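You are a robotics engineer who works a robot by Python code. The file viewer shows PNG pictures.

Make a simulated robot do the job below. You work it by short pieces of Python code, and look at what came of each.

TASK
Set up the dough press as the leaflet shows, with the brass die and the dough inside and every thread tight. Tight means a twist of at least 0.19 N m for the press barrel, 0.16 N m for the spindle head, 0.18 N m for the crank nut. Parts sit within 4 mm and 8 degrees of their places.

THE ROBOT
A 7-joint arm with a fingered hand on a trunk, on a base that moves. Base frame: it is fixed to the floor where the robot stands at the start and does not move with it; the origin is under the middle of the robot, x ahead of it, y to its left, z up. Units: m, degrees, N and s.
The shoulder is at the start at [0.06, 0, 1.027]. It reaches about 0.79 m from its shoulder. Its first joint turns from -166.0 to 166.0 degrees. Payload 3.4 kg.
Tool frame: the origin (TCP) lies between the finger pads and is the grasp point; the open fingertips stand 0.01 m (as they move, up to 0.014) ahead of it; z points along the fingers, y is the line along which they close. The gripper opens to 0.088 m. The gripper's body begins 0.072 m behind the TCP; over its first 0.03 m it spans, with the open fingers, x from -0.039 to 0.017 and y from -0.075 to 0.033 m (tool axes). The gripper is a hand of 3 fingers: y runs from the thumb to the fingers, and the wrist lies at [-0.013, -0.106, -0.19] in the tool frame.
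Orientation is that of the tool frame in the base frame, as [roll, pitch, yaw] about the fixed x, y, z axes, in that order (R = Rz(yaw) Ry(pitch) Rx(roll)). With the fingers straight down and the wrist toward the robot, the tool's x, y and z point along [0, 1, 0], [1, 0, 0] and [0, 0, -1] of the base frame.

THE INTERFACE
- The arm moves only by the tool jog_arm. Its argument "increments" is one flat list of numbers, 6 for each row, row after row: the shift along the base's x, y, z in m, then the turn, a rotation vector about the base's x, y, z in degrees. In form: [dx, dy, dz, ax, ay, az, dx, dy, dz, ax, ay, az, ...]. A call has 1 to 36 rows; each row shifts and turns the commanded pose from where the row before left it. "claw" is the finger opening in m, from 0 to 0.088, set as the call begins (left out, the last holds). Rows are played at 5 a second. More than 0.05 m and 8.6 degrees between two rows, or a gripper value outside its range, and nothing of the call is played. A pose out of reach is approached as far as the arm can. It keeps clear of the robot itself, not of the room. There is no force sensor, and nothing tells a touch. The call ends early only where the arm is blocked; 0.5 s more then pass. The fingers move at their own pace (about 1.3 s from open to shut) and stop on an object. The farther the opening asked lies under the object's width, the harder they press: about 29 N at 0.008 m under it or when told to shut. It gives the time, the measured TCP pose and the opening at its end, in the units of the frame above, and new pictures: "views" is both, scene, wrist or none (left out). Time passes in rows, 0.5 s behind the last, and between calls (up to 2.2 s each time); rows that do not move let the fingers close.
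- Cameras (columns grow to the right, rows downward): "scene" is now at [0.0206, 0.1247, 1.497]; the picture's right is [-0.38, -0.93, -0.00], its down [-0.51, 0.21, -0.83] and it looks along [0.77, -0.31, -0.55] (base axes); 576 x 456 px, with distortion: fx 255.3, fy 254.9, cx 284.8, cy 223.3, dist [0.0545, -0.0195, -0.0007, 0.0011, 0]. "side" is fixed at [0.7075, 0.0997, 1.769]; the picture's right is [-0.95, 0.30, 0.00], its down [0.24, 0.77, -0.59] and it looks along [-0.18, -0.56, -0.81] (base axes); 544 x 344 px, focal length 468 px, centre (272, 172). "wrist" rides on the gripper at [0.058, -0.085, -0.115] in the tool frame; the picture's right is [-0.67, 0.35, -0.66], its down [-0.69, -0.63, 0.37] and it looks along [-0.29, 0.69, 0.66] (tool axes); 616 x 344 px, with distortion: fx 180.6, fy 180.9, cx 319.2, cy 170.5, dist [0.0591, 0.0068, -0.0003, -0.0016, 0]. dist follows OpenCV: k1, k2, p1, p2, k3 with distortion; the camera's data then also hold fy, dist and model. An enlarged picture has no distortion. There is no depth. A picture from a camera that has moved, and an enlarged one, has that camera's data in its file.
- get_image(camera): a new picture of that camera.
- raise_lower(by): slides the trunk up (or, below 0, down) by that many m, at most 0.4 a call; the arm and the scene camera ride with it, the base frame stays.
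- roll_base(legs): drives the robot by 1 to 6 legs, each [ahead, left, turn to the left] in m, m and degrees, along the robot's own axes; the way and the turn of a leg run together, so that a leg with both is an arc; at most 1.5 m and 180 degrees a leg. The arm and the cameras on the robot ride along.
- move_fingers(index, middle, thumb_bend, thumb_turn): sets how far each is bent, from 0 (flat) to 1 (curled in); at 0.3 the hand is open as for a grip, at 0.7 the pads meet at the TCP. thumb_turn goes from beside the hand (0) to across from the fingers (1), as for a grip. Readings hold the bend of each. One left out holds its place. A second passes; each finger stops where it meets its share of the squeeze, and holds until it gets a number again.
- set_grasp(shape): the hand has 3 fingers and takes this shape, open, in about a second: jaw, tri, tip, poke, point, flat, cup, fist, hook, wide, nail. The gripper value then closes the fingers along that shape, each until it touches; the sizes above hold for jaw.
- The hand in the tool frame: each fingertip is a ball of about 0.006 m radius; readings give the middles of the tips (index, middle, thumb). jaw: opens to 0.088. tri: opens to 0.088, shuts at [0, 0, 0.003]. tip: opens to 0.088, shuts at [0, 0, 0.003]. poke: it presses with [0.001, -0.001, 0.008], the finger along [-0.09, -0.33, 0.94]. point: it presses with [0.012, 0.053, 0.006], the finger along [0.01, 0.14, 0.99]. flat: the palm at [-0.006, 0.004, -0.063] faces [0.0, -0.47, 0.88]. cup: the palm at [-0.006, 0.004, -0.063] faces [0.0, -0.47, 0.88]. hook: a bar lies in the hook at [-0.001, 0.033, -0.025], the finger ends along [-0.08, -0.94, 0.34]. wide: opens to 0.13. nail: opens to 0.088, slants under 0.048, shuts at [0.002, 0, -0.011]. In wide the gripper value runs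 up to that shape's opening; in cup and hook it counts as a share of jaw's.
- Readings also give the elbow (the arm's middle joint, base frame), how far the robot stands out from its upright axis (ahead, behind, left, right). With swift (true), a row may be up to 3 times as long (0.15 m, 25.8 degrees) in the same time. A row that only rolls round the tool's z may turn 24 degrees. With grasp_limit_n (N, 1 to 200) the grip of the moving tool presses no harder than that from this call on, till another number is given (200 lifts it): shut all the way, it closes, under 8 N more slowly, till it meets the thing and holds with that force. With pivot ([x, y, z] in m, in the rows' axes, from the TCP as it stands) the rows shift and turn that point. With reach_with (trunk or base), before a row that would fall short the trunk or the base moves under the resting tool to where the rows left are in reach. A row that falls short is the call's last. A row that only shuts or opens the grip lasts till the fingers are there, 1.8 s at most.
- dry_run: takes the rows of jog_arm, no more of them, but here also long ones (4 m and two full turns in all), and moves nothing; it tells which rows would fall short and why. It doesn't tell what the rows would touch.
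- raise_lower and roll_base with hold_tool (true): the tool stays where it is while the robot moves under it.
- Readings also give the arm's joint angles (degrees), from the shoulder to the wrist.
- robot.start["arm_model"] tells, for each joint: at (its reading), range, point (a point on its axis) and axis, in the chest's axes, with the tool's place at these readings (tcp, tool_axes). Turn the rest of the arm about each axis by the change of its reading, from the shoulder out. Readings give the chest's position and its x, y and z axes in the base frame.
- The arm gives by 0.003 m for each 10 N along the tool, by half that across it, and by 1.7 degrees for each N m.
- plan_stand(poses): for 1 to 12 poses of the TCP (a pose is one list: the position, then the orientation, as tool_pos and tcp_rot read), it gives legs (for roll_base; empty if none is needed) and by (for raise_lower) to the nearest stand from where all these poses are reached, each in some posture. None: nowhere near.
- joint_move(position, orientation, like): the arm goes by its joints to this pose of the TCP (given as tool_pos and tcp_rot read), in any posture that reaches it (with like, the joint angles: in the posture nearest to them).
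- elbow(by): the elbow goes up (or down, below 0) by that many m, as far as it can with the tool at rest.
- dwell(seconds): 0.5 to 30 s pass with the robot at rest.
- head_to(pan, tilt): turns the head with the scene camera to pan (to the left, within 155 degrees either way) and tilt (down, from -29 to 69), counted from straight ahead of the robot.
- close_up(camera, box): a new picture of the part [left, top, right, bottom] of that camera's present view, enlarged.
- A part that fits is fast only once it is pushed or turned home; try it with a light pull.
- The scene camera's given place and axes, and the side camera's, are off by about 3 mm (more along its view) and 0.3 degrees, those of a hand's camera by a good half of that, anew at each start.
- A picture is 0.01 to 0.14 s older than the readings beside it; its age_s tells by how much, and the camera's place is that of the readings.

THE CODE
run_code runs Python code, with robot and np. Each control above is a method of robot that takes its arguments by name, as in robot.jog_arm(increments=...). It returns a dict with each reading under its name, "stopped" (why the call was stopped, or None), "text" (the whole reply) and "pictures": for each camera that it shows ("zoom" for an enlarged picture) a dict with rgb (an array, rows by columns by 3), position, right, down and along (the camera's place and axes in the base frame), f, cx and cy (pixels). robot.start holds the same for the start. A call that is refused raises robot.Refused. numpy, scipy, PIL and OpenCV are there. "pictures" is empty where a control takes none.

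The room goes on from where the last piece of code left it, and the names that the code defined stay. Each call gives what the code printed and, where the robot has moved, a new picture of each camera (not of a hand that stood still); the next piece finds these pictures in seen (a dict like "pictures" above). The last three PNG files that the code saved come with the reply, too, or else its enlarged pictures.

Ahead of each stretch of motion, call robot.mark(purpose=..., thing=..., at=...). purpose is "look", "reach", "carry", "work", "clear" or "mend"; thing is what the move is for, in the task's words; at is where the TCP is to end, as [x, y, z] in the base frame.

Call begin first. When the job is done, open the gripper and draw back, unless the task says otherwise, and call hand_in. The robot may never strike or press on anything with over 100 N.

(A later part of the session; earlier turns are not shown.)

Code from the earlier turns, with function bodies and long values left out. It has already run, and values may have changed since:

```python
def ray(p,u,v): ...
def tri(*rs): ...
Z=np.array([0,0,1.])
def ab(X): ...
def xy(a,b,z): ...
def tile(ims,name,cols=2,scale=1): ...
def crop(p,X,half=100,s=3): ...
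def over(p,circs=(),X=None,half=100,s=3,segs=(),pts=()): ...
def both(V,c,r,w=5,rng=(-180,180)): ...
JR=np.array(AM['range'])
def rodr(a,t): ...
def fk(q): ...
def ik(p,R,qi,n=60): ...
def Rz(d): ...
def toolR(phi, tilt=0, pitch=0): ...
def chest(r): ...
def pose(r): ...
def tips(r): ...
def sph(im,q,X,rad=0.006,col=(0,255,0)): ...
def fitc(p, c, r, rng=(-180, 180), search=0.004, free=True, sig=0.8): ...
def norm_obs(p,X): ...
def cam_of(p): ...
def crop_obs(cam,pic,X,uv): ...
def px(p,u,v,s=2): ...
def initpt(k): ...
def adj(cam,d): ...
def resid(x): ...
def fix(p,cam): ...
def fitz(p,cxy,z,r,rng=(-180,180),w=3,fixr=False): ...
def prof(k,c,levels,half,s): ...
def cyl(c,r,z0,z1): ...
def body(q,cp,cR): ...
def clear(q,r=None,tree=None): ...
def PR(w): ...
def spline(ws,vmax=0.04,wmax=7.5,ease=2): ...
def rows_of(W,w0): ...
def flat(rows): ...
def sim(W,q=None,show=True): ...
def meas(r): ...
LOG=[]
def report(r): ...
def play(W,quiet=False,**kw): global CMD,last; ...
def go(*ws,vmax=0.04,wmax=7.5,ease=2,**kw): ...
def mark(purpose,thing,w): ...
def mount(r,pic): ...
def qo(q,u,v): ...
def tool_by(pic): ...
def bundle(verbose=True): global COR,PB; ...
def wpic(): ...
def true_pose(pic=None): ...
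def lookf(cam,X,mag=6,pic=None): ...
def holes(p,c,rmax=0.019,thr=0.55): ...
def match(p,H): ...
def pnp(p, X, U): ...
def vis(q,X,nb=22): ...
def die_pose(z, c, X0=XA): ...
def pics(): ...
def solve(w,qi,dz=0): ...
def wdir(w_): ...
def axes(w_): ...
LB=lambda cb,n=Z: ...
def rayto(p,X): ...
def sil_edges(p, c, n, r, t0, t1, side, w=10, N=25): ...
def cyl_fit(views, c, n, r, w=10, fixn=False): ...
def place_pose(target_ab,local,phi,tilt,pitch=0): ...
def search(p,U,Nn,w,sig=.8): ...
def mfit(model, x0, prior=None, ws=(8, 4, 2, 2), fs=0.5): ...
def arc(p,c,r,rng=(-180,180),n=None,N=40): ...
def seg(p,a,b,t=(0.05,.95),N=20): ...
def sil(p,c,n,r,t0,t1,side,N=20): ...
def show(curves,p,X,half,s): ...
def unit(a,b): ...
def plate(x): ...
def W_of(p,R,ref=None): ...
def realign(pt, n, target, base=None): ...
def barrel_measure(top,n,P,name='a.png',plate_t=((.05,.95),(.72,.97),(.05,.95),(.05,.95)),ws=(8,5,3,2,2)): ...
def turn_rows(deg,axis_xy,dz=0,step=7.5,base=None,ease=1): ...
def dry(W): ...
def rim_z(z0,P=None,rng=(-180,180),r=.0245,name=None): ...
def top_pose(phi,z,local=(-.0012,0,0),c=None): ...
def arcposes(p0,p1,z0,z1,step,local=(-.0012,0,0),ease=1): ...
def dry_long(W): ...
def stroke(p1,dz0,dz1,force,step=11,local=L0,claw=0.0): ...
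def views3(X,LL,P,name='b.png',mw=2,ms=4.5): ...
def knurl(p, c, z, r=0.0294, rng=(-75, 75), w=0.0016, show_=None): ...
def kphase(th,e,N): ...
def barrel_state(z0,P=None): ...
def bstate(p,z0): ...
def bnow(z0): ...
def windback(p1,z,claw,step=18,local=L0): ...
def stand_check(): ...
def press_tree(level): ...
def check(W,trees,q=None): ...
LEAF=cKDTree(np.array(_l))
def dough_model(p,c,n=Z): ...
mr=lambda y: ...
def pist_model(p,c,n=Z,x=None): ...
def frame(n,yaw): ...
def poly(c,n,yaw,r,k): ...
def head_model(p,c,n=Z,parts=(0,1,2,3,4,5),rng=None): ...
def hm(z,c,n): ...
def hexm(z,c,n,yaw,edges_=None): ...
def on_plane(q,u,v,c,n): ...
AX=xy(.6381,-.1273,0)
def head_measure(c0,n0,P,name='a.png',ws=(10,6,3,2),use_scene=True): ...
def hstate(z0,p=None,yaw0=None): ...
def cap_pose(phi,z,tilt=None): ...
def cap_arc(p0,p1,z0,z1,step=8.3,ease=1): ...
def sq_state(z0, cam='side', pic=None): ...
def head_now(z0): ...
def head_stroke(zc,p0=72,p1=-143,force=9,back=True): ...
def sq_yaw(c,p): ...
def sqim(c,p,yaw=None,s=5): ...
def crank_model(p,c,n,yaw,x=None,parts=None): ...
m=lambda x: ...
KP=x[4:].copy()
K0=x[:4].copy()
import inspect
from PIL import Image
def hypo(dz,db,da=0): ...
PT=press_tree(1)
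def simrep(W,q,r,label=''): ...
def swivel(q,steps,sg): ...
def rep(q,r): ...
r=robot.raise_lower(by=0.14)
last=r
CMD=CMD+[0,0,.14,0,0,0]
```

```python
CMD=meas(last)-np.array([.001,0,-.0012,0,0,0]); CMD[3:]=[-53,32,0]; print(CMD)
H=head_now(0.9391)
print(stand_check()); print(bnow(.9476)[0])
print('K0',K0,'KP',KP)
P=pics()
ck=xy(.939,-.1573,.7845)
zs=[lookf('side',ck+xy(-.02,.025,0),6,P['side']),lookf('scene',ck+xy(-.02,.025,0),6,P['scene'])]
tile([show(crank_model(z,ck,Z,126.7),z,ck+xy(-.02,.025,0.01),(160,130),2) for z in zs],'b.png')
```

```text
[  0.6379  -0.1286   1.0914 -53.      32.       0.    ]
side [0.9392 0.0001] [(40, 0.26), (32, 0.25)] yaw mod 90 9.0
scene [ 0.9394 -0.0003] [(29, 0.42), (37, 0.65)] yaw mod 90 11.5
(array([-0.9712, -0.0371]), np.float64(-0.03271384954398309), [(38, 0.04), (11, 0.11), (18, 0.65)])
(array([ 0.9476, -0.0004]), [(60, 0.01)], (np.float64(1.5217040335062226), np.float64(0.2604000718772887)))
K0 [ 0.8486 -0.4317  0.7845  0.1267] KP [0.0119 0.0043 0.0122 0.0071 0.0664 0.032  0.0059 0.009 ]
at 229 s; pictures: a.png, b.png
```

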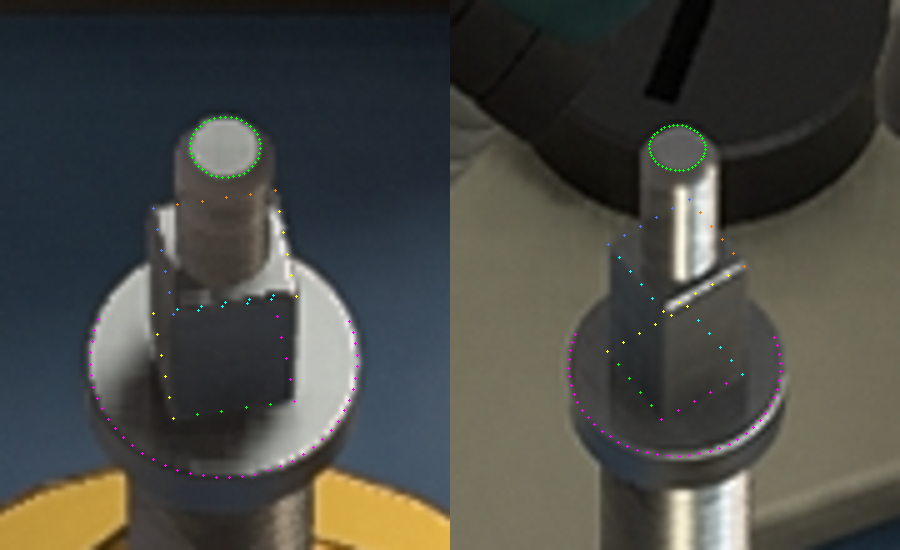

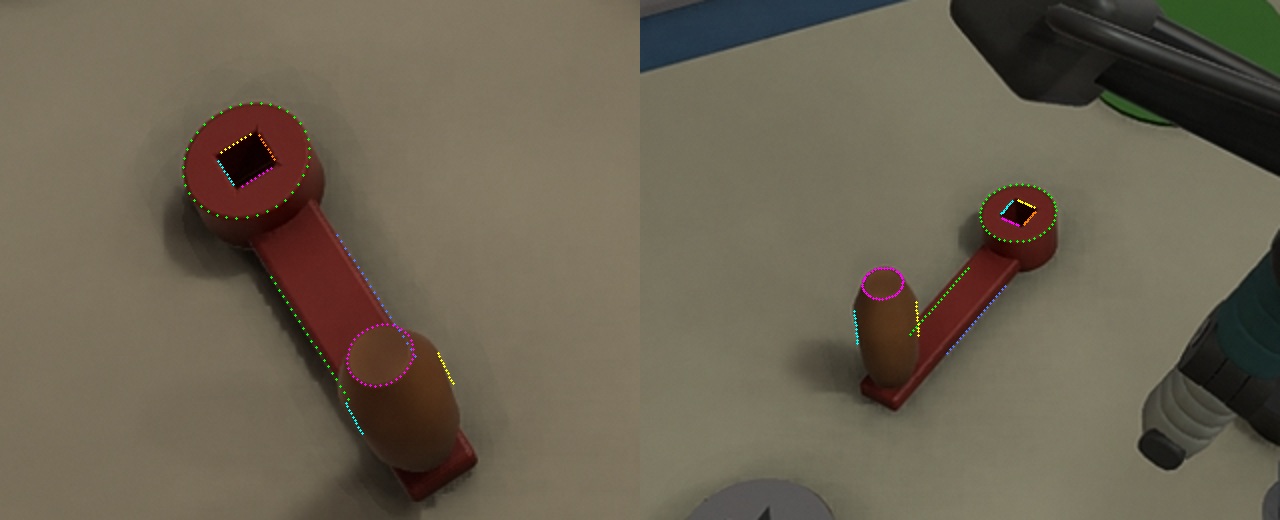

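```python
Xs=np.r_[AX[:2],1.028]
ps=lookf('side',Xs,6,P['side']); pc=lookf('scene',Xs,6,P['scene'])
SPREF={'side':ps,'scene':pc}
def spm(x):
    c=np.r_[x[0],x[1],0]; L=[]
    for p in (ps,pc):
        L+=[arc(p,c+Z*x[2],x[3]),arc(p,c+Z*x[4],x[5],(-110,110))]
        L+=[sil(p,c,Z,x[6],1.033,1.039,j,10) for j in(1,-1)]
    return L
x,info=mfit(spm,[AX[0],AX[1],1.042,.0021,1.0167,.0082,.003],ws=(4,2,2)); print(ab(np.r_[x[:2],0]),x[2:],info); SP=x
c=np.r_[x[:2],0]
def sqm(y):
    L=[]
    for p in (ps,pc):
        T=poly(c,Z,y[0]*1000+45,y[1]*2**.5,4); v=p['position']-c; v[2]=0; v/=np.linalg.norm(v)
        vis_=[((T[i]+T[(i+1)%4])/2-c)@v>0 for i in range(4)]
        for i in range(4):
            if vis_[i] and ((T[i]+T[(i+1)%4])/2-c)@v>.001: L+=[seg(p,T[i]+Z*y[2],T[(i+1)%4]+Z*y[2],(.15,.85),10),seg(p,T[i]+Z*SP[4],T[(i+1)%4]+Z*SP[4],(.15,.85),10)]
            if vis_[i] or vis_[i-1]: L+=[seg(p,T[i]+Z*SP[4],T[i]+Z*y[2],(.15,.85),10)]
    return L
y,info=mfit(sqm,[.009,.004,1.0296],ws=(3,2,1.5)); print(y,info)
tile([show(sqm(y)+spm(x),p,Xs,(h,h),s) for p,h,s in((ps,60,5),(pc,60,5))],'a.png')
```

```text
[ 0.638 -0.127  0.   ] [1.0427 0.002  1.0174 0.0083 0.003 ] [(40, 0.02), (33, 0.18), (9, 0.21), (10, 1.08), (29, 0.23), (38, 0.62), (8, 0.28), (10, 0.29)]
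[0.0108 0.0038 1.0311] [(9, 0.19), (10, 0.35), (4, 1.24), (10, 0.3), (5, 0.45), (7, 0.7), (4, 0.28), (9, 0.29), (4, 0.55), (4, 0.23), (10, 0.24), (7, 0.96)]
at 229 s; pictures: a.png
```

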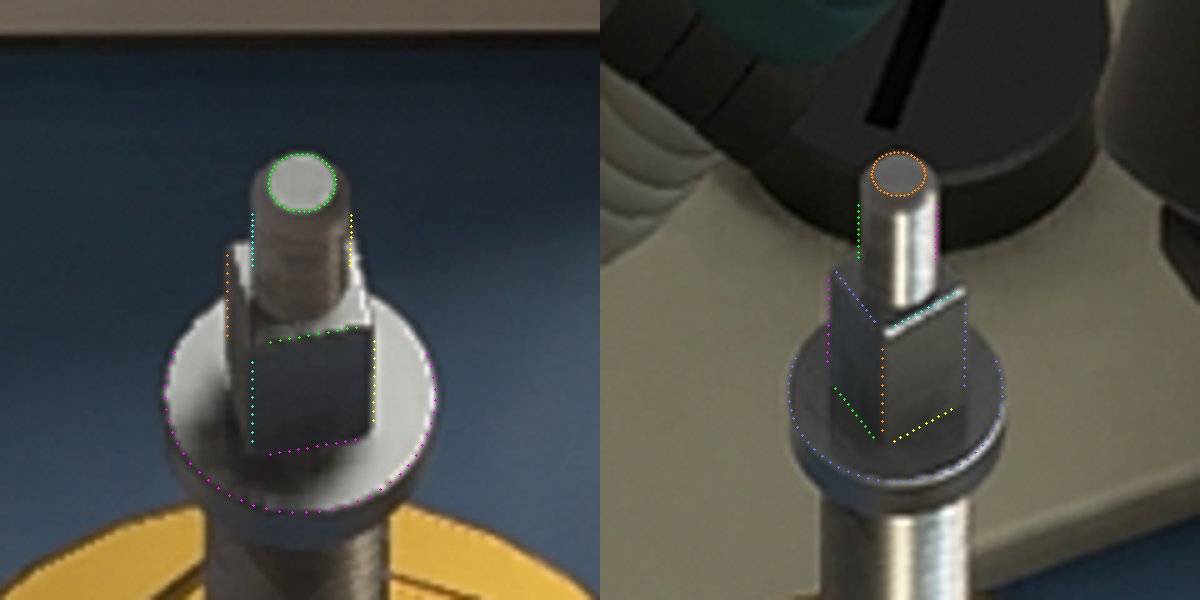

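```python
SPY=y; SPC=ab(np.r_[SP[:2],0]); print(SPC.round(5))
LK=np.array([-.0015,0,0])
wg=place_pose([.939,-.1573,.782],LK,36.7,0); print(wg)
wh=wg+[-.001,0,.045,0,0,0]
W=spline([CMD,[.75,-.155,1.075,-15,15,0],[.915,-.158,.90,34,1,0],wh])
qs=simrep(W,np.array(last['joint angles']),last)
qs2=simrep(spline([wh,wg]),qs[-1],last)
print(dry(W))
for w,q in zip(W,qs): print(w.round(3),rep(q,last))
```

```text
[ 0.638 -0.127  0.   ]
[ 0.9381 -0.1561  0.782  36.7     0.      0.    ]
 17 q [ 38.  98. 101.  45. -83.  60. -36.] err 0.0 leaf (0.018, 11, 14) press (0.06, 6, 16) elbow [ 0.55 -0.23  1.02] margin [62. 20.  8.  7. 80. 31. 61.]
 4 q [ 36. 102. 100.  41. -83.  57. -40.] err 0.0 leaf (0.022, 7, 2) press (0.041, 6, 3) elbow [ 0.55 -0.22  1.  ] margin [126.  16.  47.  39.  81.  55. 132.]
every row is in reach
[  0.644  -0.131   1.091 -50.797  30.85    0.   ] [102.  72. 139. 140. -83.  84. 111.] elbow [ 0.29 -0.34  1.15] leaf 0.147/27 press 0.111/21
[  0.656  -0.135   1.091 -46.37   28.589   0.   ] [101.  72. 136. 136. -83.  82. 104.] elbow [ 0.3  -0.34  1.15] leaf 0.142/27 press 0.107/21
[  0.676  -0.141   1.089 -39.674  25.31    0.   ] [ 98.  72. 132. 131. -84.  80.  93.] elbow [ 0.32 -0.34  1.15] leaf 0.136/25 press 0.103/21
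[  0.695  -0.147   1.086 -32.905  22.186   0.   ] [ 94.  72. 128. 126. -84.  79.  83.] elbow [ 0.33 -0.34  1.15] leaf 0.134/25 press 0.102/21
[  0.716  -0.151   1.082 -26.055  19.242   0.   ] [ 90.  72. 124. 120. -84.  77.  73.] elbow [ 0.35 -0.34  1.14] leaf 0.136/25 press 0.102/21
[  0.737  -0.154   1.078 -19.121  16.504   0.   ] [ 85.  73. 121. 114. -84.  76.  62.] elbow [ 0.37 -0.34  1.14] leaf 0.144/25 press 0.106/21
[  0.759  -0.155   1.072 -12.096  14.007   0.   ] [ 81.  73. 117. 108. -84.  75.  52.] elbow [ 0.39 -0.34  1.14] leaf 0.152/24 press 0.112/21
[ 0.781 -0.156  1.061 -4.984 11.769  0.   ] [ 76.  75. 114. 102. -84.  74.  42.] elbow [ 0.41 -0.33  1.13] leaf 0.145/21 press 0.117/21
[ 0.803 -0.157  1.045  2.175  9.685  0.   ] [ 71.  77. 111.  97. -84.  72.  32.] elbow [ 0.43 -0.33  1.12] leaf 0.137/21 press 0.119/22
[ 0.825 -0.157  1.024  9.36   7.695  0.   ] [ 67.  79. 109.  91. -84.  71.  21.] elbow [ 0.45 -0.32  1.11] leaf 0.130/21 press 0.109/22
[ 0.848 -0.157  1.    16.561  5.764  0.   ] [ 62.  82. 106.  84. -83.  70.  10.] elbow [ 0.47 -0.31  1.09] leaf 0.109/12 press 0.103/22
[ 0.872 -0.158  0.97  23.719  3.873  0.   ] [ 57.  85. 104.  76. -83.  68.  -2.] elbow [ 0.49 -0.3   1.08] leaf 0.078/12 press 0.104/22
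[ 0.894 -0.158  0.938 29.775  2.251  0.   ] [ 51.  88. 103.  67. -83.  67. -14.] elbow [ 0.51 -0.28  1.06] leaf 0.050/11 press 0.108/10
[ 0.914 -0.158  0.903 33.805  1.068  0.   ] [ 46.  92. 102.  59. -83.  65. -23.] elbow [ 0.53 -0.26  1.05] leaf 0.028/11 press 0.092/7
[ 0.927 -0.157  0.866 35.821  0.364  0.   ] [ 42.  95. 101.  52. -83.  63. -30.] elbow [ 0.54 -0.25  1.03] leaf 0.018/11 press 0.081/7
[ 0.934 -0.157  0.84  36.563  0.081  0.   ] [ 39.  97. 101.  47. -83.  61. -34.] elbow [ 0.54 -0.24  1.02] leaf 0.020/10 press 0.068/6
[ 0.937 -0.156  0.827 36.7    0.     0.   ] [ 38.  98. 101.  45. -83.  60. -36.] elbow [ 0.55 -0.23  1.02] leaf 0.022/10 press 0.060/6
at 229 s; pictures: scene, wrist, side
```

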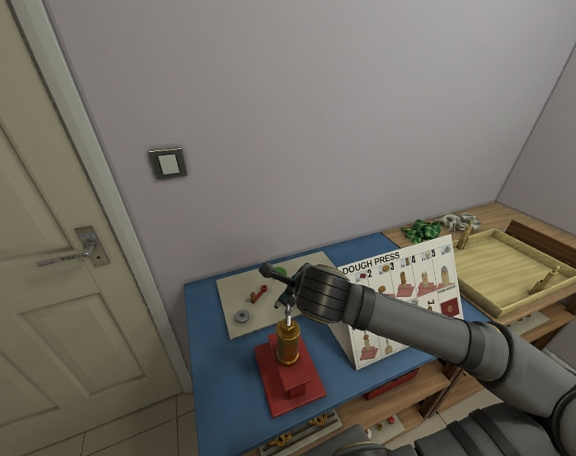

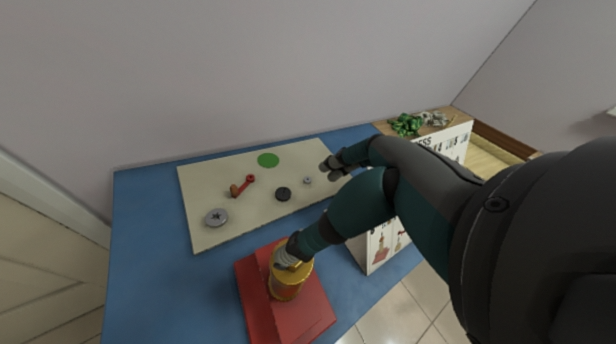

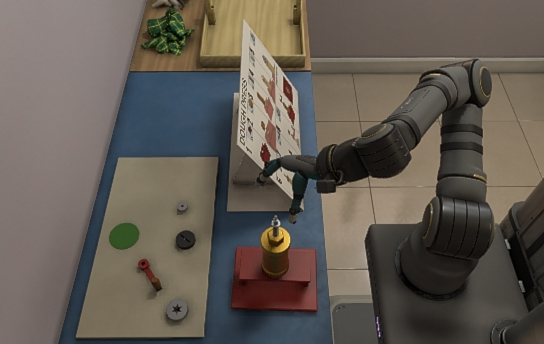

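```python
for ph in (36.7,25,15):
    wg=place_pose([.939,-.1573,.782],LK,ph,0); wh=wg+[-.003,0,.105,0,0,0]
    W=spline([CMD,[.78,-.145,1.075,-18,14,0],[.915,-.153,.96,ph-6,2,0],wh])
    qs=simrep(W,np.array(last['joint angles']),last,str(ph))
    qs2=simrep(spline([wh,wg+[0,0,.03,0,0,0],wg]),qs[-1],last)
```

```text
36.7 16 q [ 38.  92. 101.  46. -80.  65. -33.] err 0.0 leaf (0.029, 10, 15) press (0.068, 6, 15) elbow [ 0.55 -0.23  1.04] margin [62. 26.  9.  8. 79. 31. 61.]
 5 q [ 36. 102.  99.  41. -82.  56. -40.] err 0.0 leaf (0.022, 7, 3) press (0.042, 6, 4) elbow [ 0.55 -0.22  1.  ] margin [126.  16.  46.  39.  82.  51. 132.]
25 15 q [ 43.  90.  97.  57. -86.  59. -13.] err 0.0 leaf (0.034, 11, 14) press (0.078, 7, 14) elbow [ 0.54 -0.25  1.05] margin [62. 28.  8.  8. 78. 31. 61.]
 5 q [ 41. 100.  92.  52. -89.  50. -18.] err 0.0 leaf (0.021, 7, 4) press (0.054, 7, 4) elbow [ 0.54 -0.24  1.  ] margin [121.  18.  51.  50.  75.  57. 154.]
15 14 q [ 45.  88.  93.  62. -91.  56.   3.] err 0.0 leaf (0.043, 11, 13) press (0.078, 7, 13) elbow [ 0.53 -0.26  1.06] margin [62. 30.  8.  8. 73. 31. 61.]
 5 q [ 43.  98.  87.  59. -96.  46.   2.] err 0.0 leaf (0.026, 7, 4) press (0.056, 7, 4) elbow [ 0.53 -0.25  1.01] margin [119.  20.  55.  57.  68.  60. 169.]
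at 229 s; pictures: none, as the robot has not moved
```

```python
PHK=20
wg=place_pose([.939,-.1573,.782],LK,PHK,0); wh=wg+[-.002,0,.085,0,0,0]
W=spline([CMD,[.78,-.145,1.075,-20,14,0],[.915,-.153,.955,PHK-6,2,0],wh])
qs=simrep(W,np.array(last['joint angles']),last)
mark('reach','crank',wg)
r=play(W,claw=0.048)
print(rep(np.array(last['joint angles']),last))
qs2=simrep(spline([wh,wg]),np.array(last['joint angles']),last)
```

```text
15 q [ 44.  91.  93.  60. -89.  56.  -5.] err 0.0 leaf (0.032, 11, 14) press (0.078, 7, 13) elbow [ 0.53 -0.26  1.04] margin [62. 27.  8.  8. 75. 31. 61.]
t 233.1 stopped None 
 meas [ 0.9372 -0.1557  0.8672 20.1566 -0.1     0.1   ] 
 err mm/deg [ 0.69  0.16  0.2   0.16 -0.1   0.1 ] 
 width 0.0474 bend [0.48, 0.48, 0.49, 1.0] tips [[0.0053, 0.0302, 0.0047], [-0.0091, 0.0297, 0.0034], [-0.0005, -0.0303, 0.0029]] 
 q [ 43.1  90.8  92.7  58.3 -88.6  55.2  -5.9] elbow [ 0.536 -0.25   1.05 ] leaflet gap [ 0.033 11.   ] chest z 1.0507
[ 43.  91.  93.  58. -89.  55.  -6.] elbow [ 0.54 -0.25  1.05] leaf 0.033/11 press 0.076/7
 5 q [ 42.  99.  89.  55. -92.  47.  -8.] err 0.0 leaf (0.024, 7, 4) press (0.056, 7, 4) elbow [ 0.54 -0.25  1.01] margin [120.  19.  55.  53.  72.  61. 164.]
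at 233 s; pictures: scene, wrist, side
```

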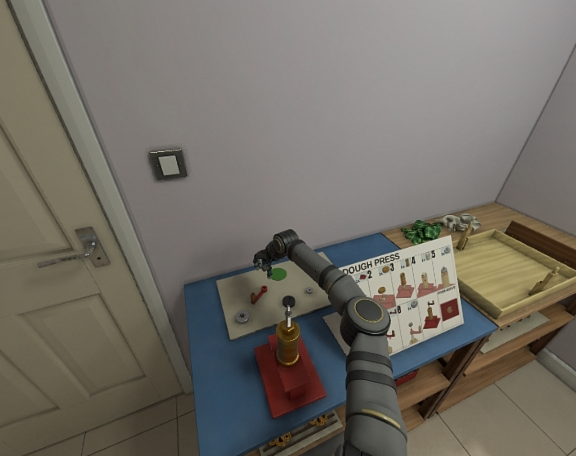

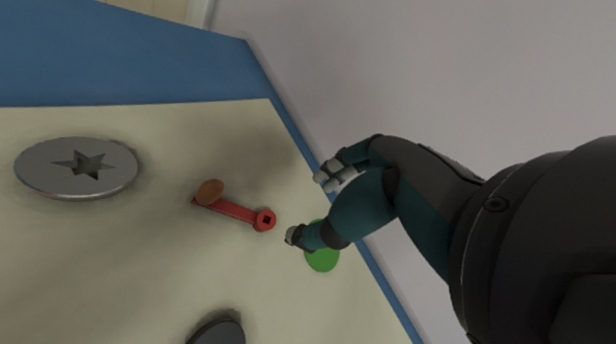

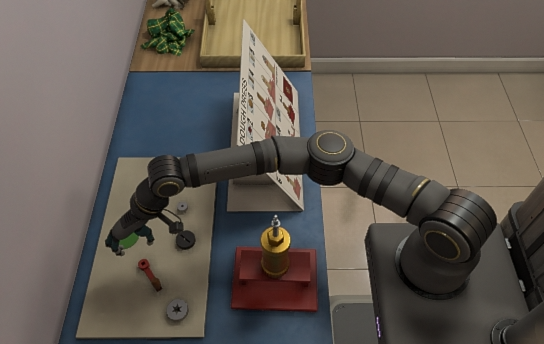

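```python
P=pics()
zw=lookf('wrist',ck+xy(-.02,.025,0),3,P['wrist'])
def km(x): return crank_model(zw,np.r_[x[0],x[1],.7845],Z,x[2]*1000,parts=[0,1,2,3,4,7])
x,info=mfit(km,[ck[0],ck[1],.1267],ws=(10,5,2)); print(ab(np.r_[x[:2],.7845]),x[2]*1000,info); print(true_pose(P['wrist']),meas(last))
tile([show(km(x),zw,ck+xy(-.02,.025,0),(200,130),2)],'a.png',1)
z=robot.close_up(camera='scene',box=[375,265,471,361])['pictures']['zoom']; Image.fromarray(z['rgb']).resize((z['rgb'].shape[1]*2,z['rgb'].shape[0]*2),Image.LANCZOS).save('b.png')
```

```text
[ 0.9414 -0.156   0.7845] 126.10792142407826 [(40, 0.34), (8, 0.38), (8, 0.1), (8, 0.13), (8, 0.15), (35, 0.4)]
[ 0.9386 -0.1571  0.8687 20.0103 -0.0098  0.2284] [ 0.9372 -0.1557  0.8672 20.1566 -0.1     0.1   ]
at 233 s; pictures: a.png, b.png
```

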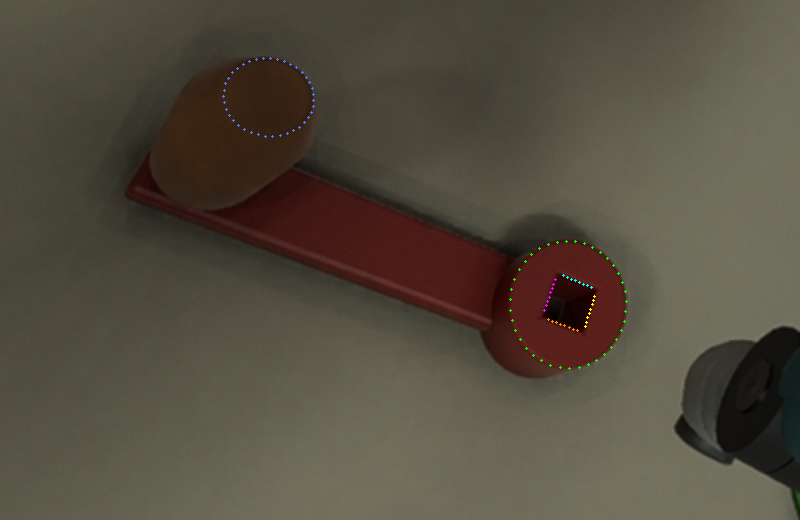

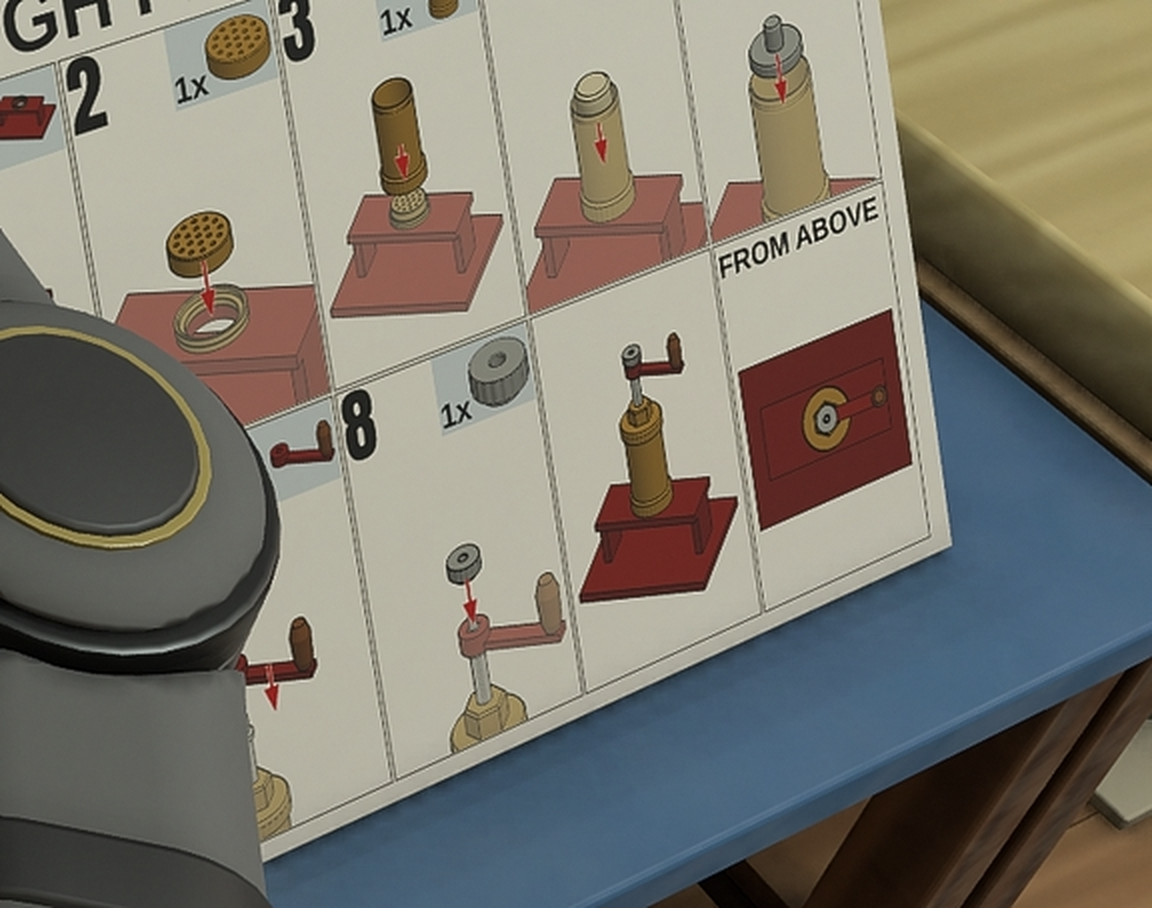

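```python
wg=wg+[0,.002,.0005,0,0,0]
r=go(wg,vmax=.03)
r=play([wg,wg,wg],claw=0.0,grasp_limit_n=13)
P=pics()
zw=lookf('wrist',ck+xy(-.015,.02,0),2.2,P['wrist']); z3=lookf('side',ck+xy(-.015,.02,0),6,P['side']); zs=lookf('scene',ck+xy(-.015,.02,0),6,P['scene'])
tile([show(crank_model(z,ck,Z,126.7,parts=[0,1,2,3,4,7]),z,ck+xy(-.015,.02,0.01),(170,150),1.6) for z in (zw,z3,zs)],'a.png',3)
```

```text
t 234.6 stopped None 
 meas [ 0.9414 -0.1528  0.7844 20.1566  0.      0.1   ] 
 err mm/deg [2.92 1.06 1.9  0.16 0.   0.1 ] 
 width 0.0474 bend [0.48, 0.48, 0.49, 1.0] tips [[0.0053, 0.0302, 0.0047], [-0.0091, 0.0297, 0.0034], [-0.0005, -0.0303, 0.0029]] 
 q [ 41.2  97.7  88.   54.5 -90.1  47.4  -8.4] elbow [ 0.538 -0.244  1.011] leaflet gap [0.024 7.   ] chest z 1.0468
t 236.5 stopped None 
 meas [ 0.9413 -0.1529  0.7845 20.1566 -0.1     0.1   ] 
 err mm/deg [ 2.82  1.03  2.    0.16 -0.1   0.1 ] 
 width 0.017 bend [0.63, 0.65, 0.61, 1.0] tips [[0.0057, 0.0137, 0.0045], [-0.0085, 0.0128, 0.0037], [0.0002, -0.0168, 0.0021]] 
 q [ 41.2  97.7  88.   54.6 -90.2  47.4  -8.4] elbow [ 0.538 -0.244  1.011] leaflet gap [0.024 7.   ] chest z 1.0468
at 237 s; pictures: scene, wrist, side, a.png
```

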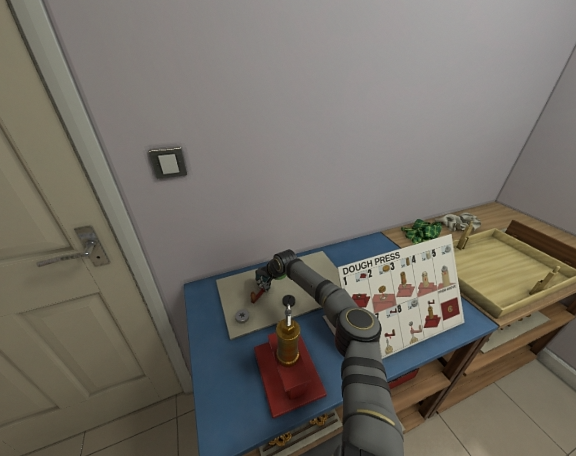

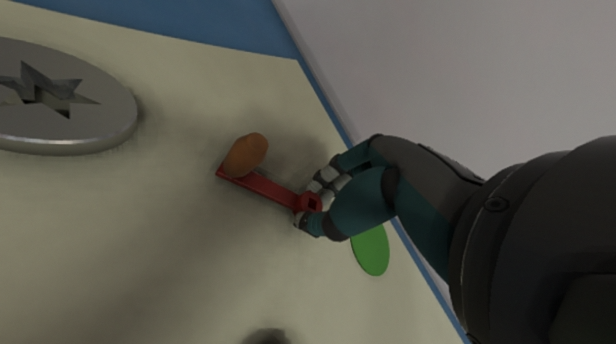

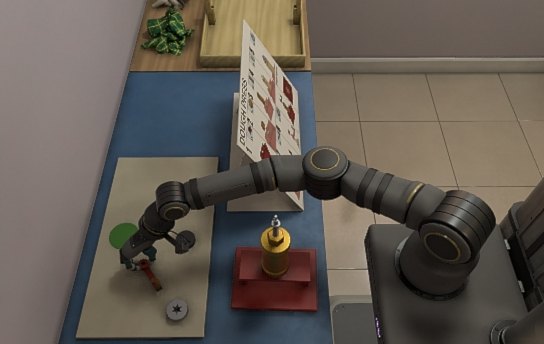

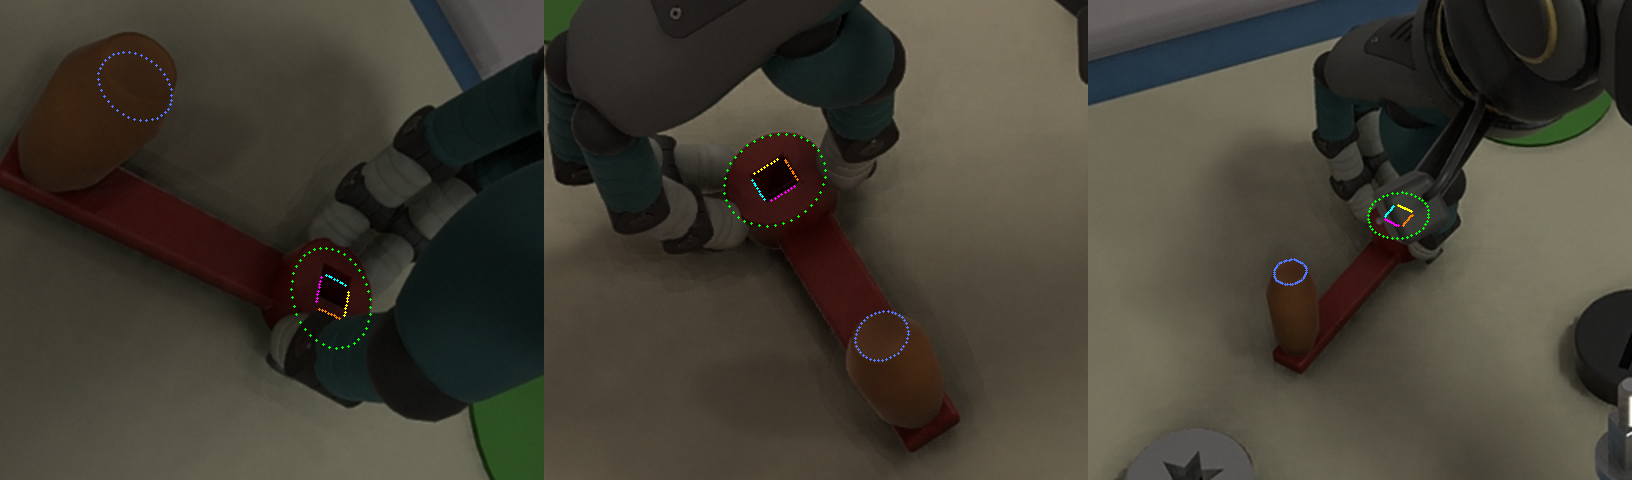

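```python
wk=place_pose([SPC[0],SPC[1],1.068],np.array([-.0015,-.0005,0]),83.6,0); print(wk)
W=spline([CMD,CMD+[0,0,.04,0,0,0],[.91,-.15,.94,28,0,0],[.80,-.135,1.07,55,0,0],wk+[.04,0,.012,-6,0,0],wk],vmax=.035,wmax=6)
qs=simrep(W,np.array(last['joint angles']),last); print(dry(W))
for w,q in zip(W,qs): print(w.round(3),rep(q,last))
```

```text
[ 0.6365 -0.1263  1.068  83.6     0.      0.    ]
 17 q [ 76.  88. 127. 106. -49.  98. -39.] err 0.0 leaf (0.025, 10, 0) press (0.062, 7, 0) elbow [ 0.41 -0.35  1.07] margin [ 88.  21.  20.  41.  73.  17. 133.]
every row is in reach
[ 0.938 -0.154  0.794 20.     0.     0.   ] [ 43.  97.  88.  58. -91.  48.  -6.] elbow [ 0.54 -0.25  1.02] leaf 0.025/10 press 0.062/7
[ 0.938 -0.154  0.817 20.     0.     0.   ] [ 43.  94.  89.  59. -90.  50.  -6.] elbow [ 0.54 -0.25  1.03] leaf 0.026/10 press 0.071/7
[ 0.936 -0.154  0.852 20.68   0.     0.   ] [ 44.  91.  91.  60. -88.  53.  -6.] elbow [ 0.53 -0.26  1.04] leaf 0.029/11 press 0.078/7
[ 0.929 -0.153  0.885 22.791  0.     0.   ] [ 46.  88.  93.  62. -86.  57.  -7.] elbow [ 0.53 -0.26  1.06] leaf 0.036/11 press 0.084/7
[ 0.918 -0.151  0.918 25.756  0.     0.   ] [ 47.  86.  96.  64. -83.  61. -10.] elbow [ 0.52 -0.27  1.07] leaf 0.050/11 press 0.092/7
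[ 0.906 -0.149  0.95  29.179  0.     0.   ] [ 49.  84.  99.  66. -80.  64. -12.] elbow [ 0.52 -0.27  1.08] leaf 0.068/11 press 0.103/7
[ 0.89  -0.147  0.981 33.299  0.     0.   ] [ 51.  82. 102.  67. -77.  69. -16.] elbow [ 0.51 -0.28  1.09] leaf 0.087/11 press 0.114/7
[ 0.872 -0.144  1.01  38.054  0.     0.   ] [ 52.  80. 105.  68. -74.  73. -19.] elbow [ 0.51 -0.28  1.1 ] leaf 0.107/11 press 0.120/22
[ 0.85  -0.141  1.037 43.44   0.     0.   ] [ 54.  78. 109.  70. -70.  77. -23.] elbow [ 0.5  -0.28  1.11] leaf 0.125/7 press 0.126/22
[ 0.825 -0.138  1.059 49.351  0.     0.   ] [ 56.  77. 112.  72. -67.  82. -27.] elbow [ 0.49 -0.29  1.12] leaf 0.140/7 press 0.134/22
[ 0.799 -0.135  1.07  55.284  0.     0.   ] [ 59.  78. 115.  76. -64.  85. -30.] elbow [ 0.48 -0.3   1.12] leaf 0.141/28 press 0.137/22
[ 0.769 -0.132  1.074 61.217  0.     0.   ] [ 62.  79. 118.  81. -61.  88. -32.] elbow [ 0.47 -0.31  1.11] leaf 0.135/28 press 0.138/22
[ 0.738 -0.129  1.077 67.15   0.     0.   ] [ 66.  81. 120.  87. -58.  91. -34.] elbow [ 0.46 -0.32  1.11] leaf 0.134/28 press 0.132/21
[ 0.704 -0.127  1.079 73.079  0.     0.   ] [ 69.  83. 123.  93. -55.  93. -36.] elbow [ 0.44 -0.33  1.1 ] leaf 0.137/28 press 0.121/21
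[ 0.669 -0.126  1.079 78.775  0.     0.   ] [ 73.  85. 126.  99. -52.  96. -38.] elbow [ 0.43 -0.34  1.09] leaf 0.144/28 press 0.112/21
[ 0.647 -0.126  1.072 82.066  0.     0.   ] [ 75.  87. 127. 103. -50.  97. -39.] elbow [ 0.42 -0.34  1.08] leaf 0.150/28 press 0.103/21
[ 0.637 -0.126  1.068 83.6    0.     0.   ] [ 76.  88. 127. 106. -49.  98. -39.] elbow [ 0.41 -0.35  1.07] leaf 0.153/28 press 0.098/21
at 237 s; pictures: scene, wrist, side
```

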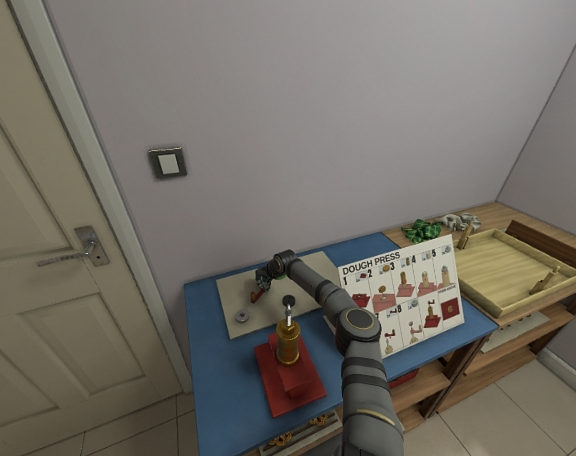

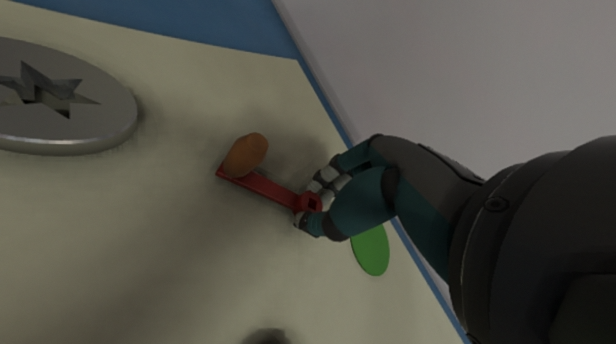

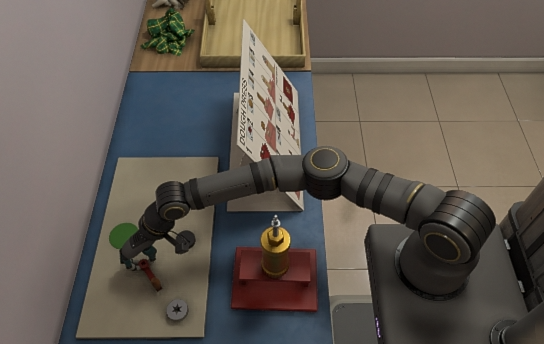

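```python
def loc(pic,X): p,R=tool_by(pic); return R.T@(X-p)
def kfit(zs,c0,n0,yaw0,parts=(0,1,2,3,4,7,8,9),ws=(10,5,2,2),pri=300,pp=None):
    # full pose of the crank from several pictures
    def un(x): n=np.r_[x[3]*10,x[4]*10,1.]; return np.array(x[:3]),n/np.linalg.norm(n),x[5]*1000
    def m(x):
        c,n,y=un(x); return sum([crank_model(z,c,n,y,parts=list(pp[i]) if pp else list(parts)) for i,z in enumerate(zs)],[])
    x0=np.r_[c0,n0[0]/n0[2]/10,n0[1]/n0[2]/10,yaw0/1000]
    x,info=mfit(m,x0,prior=lambda x:(x-x0)*pri,ws=ws); return un(x),info,m(x)
pw0=wpic(); zw0=lookf('wrist',ck+xy(-.015,.02,0),2.2,pw0)
(c,n,yw),info,cv=kfit([zw0],ck,Z,126.7,parts=(0,1,2,4,7,8,9)); print(ab(c),ab(n),yw,info)
p,R=tool_by(pw0); KL0=(R.T@(c-p),R.T@n); print('local',KL0)
mark('carry','crank',wk-[0,0,.038,0,0,0])
r=go(CMD+[0,0,.04,0,0,0],vmax=.02)
pw=wpic(); p,R=tool_by(pw); c1=p+R@KL0[0]; n1=R@KL0[1]; zw=lookf('wrist',c1+xy(-.015,.02,0),2.2,pw)
(c,n,yw),info,cv=kfit([zw],c1,n1,yw,parts=(0,1,2,4,7,8,9)); print(ab(c),ab(n),yw,info); print('local',R.T@(c-p),R.T@n)
tile([show(cv,zw,c1+xy(-.015,.02,0),(220,150),2)],'a.png',1)
```

```text
[ 0.9396 -0.1551  0.7863] [0.0398 0.016  0.9991] 127.52733357036752 [(30, 0.5), (8, 0.26), (8, 0.06), (8, 0.16), (33, 0.05), (8, 0.77), (10, 0.26)]
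local (array([-0.    , -0.0001, -0.0011]), array([ 0.003 ,  0.0401, -0.9992]))
t 238.1 stopped None 
 meas [ 0.9404 -0.1546  0.8225 20.1566 -0.1     0.1   ] 
 err mm/deg [ 1.91 -0.73  0.    0.16 -0.1   0.1 ] 
 width 0.0149 bend [0.63, 0.65, 0.61, 1.0] tips [[0.0057, 0.0137, 0.0045], [-0.0089, 0.0111, 0.003], [0.0004, -0.0175, 0.0033]] 
 q [ 42.4  94.8  90.6  57.1 -90.5  51.3  -6.6] elbow [ 0.535 -0.246  1.026] leaflet gap [ 0.027 10.   ] chest z 1.0479
[ 0.9391 -0.1537  0.8254] [0.0277 0.0235 0.9993] 124.08058406097123 [(28, 1.16), (8, 0.32), (8, 0.48), (8, 0.59), (9, 0.36), (3, 0.83), (3, 0.34)]
local [ 0.0011 -0.0007 -0.0015] [ 0.0119  0.0328 -0.9994]
at 238 s; pictures: scene, wrist, side, a.png
```

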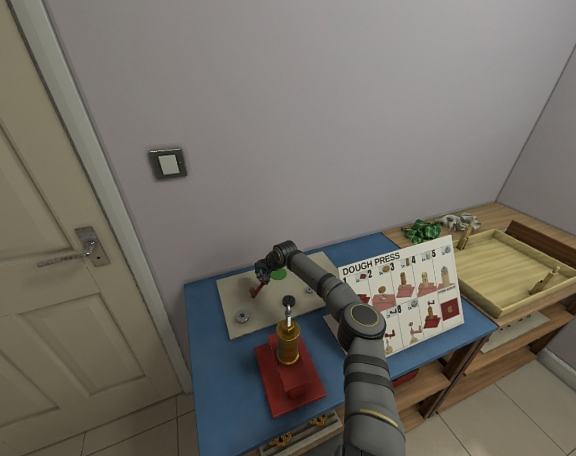

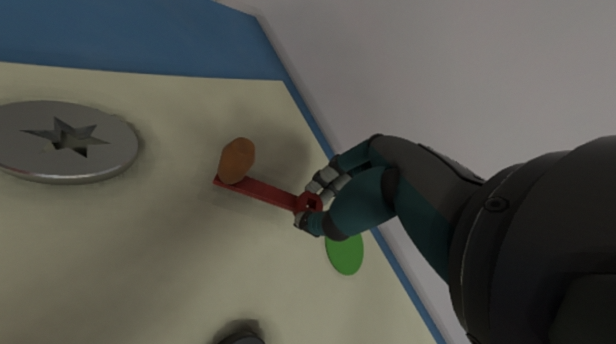

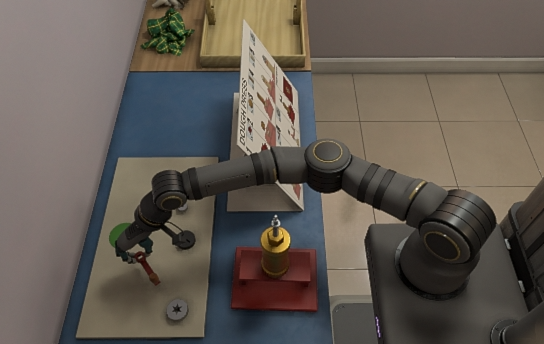

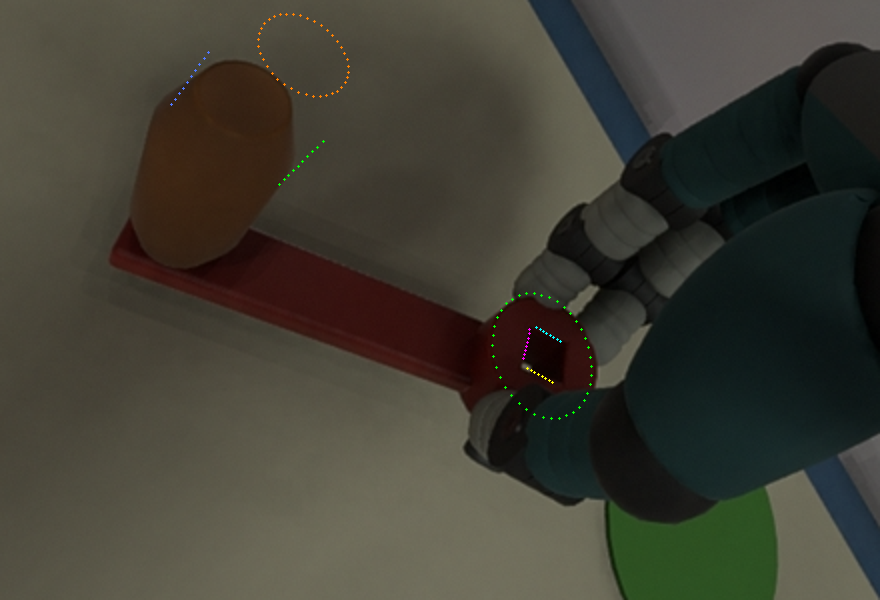

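```python
P=pics(); Xm=c1+xy(-.015,.02,0)
zw=lookf('wrist',Xm,2.2,P['wrist']); z3=lookf('side',Xm,6,P['side']); zs=lookf('scene',Xm,6,P['scene'])
ims=[crop(z,Xm,(170,150),2.4) for z in (zw,z3,zs)]
KI=ims
tile([np.clip(i['rgb'].astype(float)*1.6,0,255).astype(np.uint8) for i in ims[1:]],'a.png',2)
tile([np.clip(ims[0]['rgb'].astype(float)*1.8,0,255).astype(np.uint8)],'b.png',1)
```

```text
at 238 s; pictures: a.png, b.png
```

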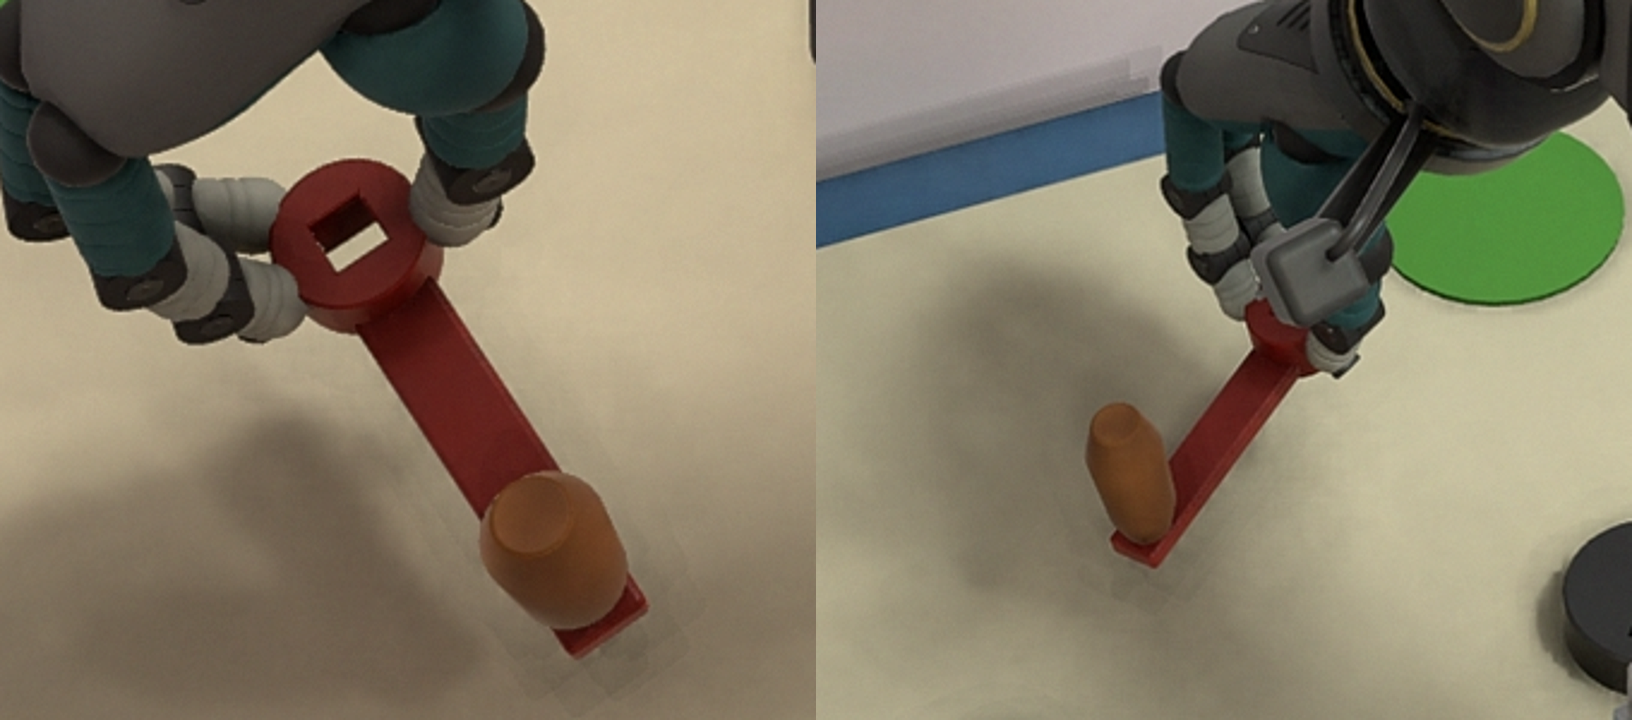

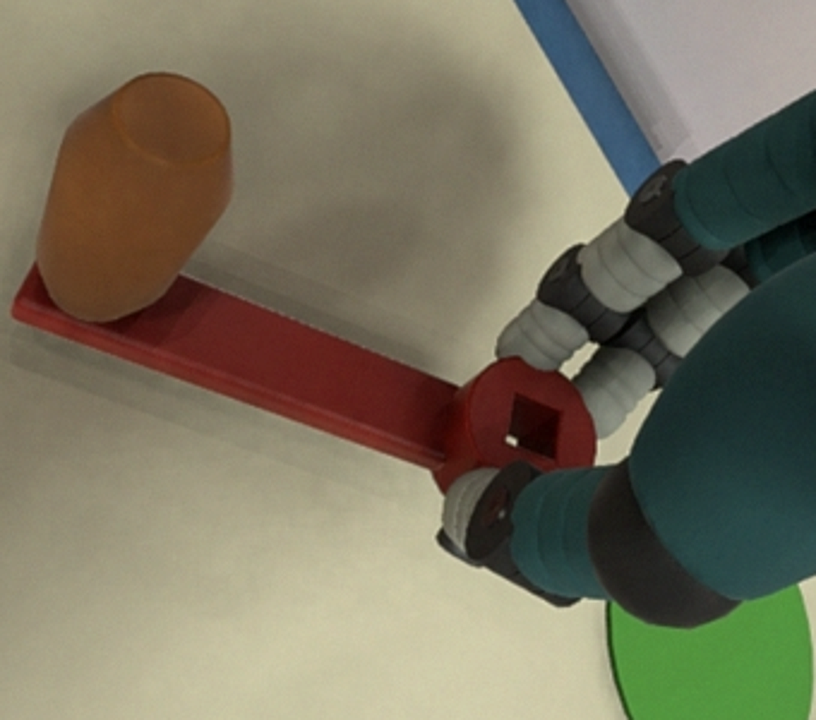

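```python
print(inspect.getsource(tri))
kt=tri([(KI[1],(528,512)),(KI[2],(298,425)),(KI[0],(176,118))]); print(kt)
ht=tri([(KI[1],(347,233)),(KI[0],(535,425))]); print(ht)
```

```text
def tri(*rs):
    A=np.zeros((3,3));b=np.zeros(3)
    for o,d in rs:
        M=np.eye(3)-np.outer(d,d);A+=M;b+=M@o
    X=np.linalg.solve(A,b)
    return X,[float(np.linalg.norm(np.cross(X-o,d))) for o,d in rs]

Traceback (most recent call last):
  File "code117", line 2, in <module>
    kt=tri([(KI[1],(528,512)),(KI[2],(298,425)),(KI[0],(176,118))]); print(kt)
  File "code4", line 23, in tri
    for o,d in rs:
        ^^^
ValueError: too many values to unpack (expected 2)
at 238 s; pictures: none, as the robot has not moved
```

```python
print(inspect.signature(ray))
kt=tri(ray(KI[1],528,512),ray(KI[2],298,425),ray(KI[0],176,118)); print(ab(kt[0]),kt[1])
ht=tri(ray(KI[1],347,233),ray(KI[0],535,425)); print(ab(ht[0]),ht[1])
d=kt[0]-ht[0]; print(np.linalg.norm(d),np.hypot(.0664,.032),np.degrees(np.arctan2(d[2],np.hypot(d[0],d[1]))),np.degrees(np.arctan2(.032,.0664)))
droop=np.degrees(np.arctan2(.032,.0664))-np.degrees(np.arctan2(d[2],np.hypot(d[0],d[1]))); dh=np.r_[d[:2],0]/np.hypot(d[0],d[1]); n0=Z*np.cos(np.radians(droop))+dh*np.sin(np.radians(droop)); y0=np.degrees(np.arctan2(*ab(dh)[1::-1]))
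(c,n,yw),info,cv=kfit([zw,z3,zs],ht[0],n0,y0,pp=[(0,1,2,3,4,7,8,9),(0,1,2,3,4,7,8,9),(7,8,9)],ws=(8,5,3,2),pri=100); print(ab(c),ab(n),np.degrees(np.arccos(n[2])),yw,info)
p,R=tool_by(P['wrist']); print('local',R.T@(c-p),R.T@n)
tile([show(cv,z,Xm,(170,150),1.6) for z in (zw,z3,zs)],'a.png',3)
```

```text
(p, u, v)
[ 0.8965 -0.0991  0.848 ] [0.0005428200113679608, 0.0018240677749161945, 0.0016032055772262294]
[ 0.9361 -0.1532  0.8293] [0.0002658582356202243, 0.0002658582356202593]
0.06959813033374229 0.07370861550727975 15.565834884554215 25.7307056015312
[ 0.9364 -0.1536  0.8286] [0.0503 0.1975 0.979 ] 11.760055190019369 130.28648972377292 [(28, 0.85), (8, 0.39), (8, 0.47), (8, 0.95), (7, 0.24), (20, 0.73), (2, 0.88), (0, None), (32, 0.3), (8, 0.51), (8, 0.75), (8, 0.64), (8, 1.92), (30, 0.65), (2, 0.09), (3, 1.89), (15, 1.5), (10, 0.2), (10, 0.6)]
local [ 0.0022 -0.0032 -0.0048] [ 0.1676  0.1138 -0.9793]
at 238 s; pictures: a.png
```

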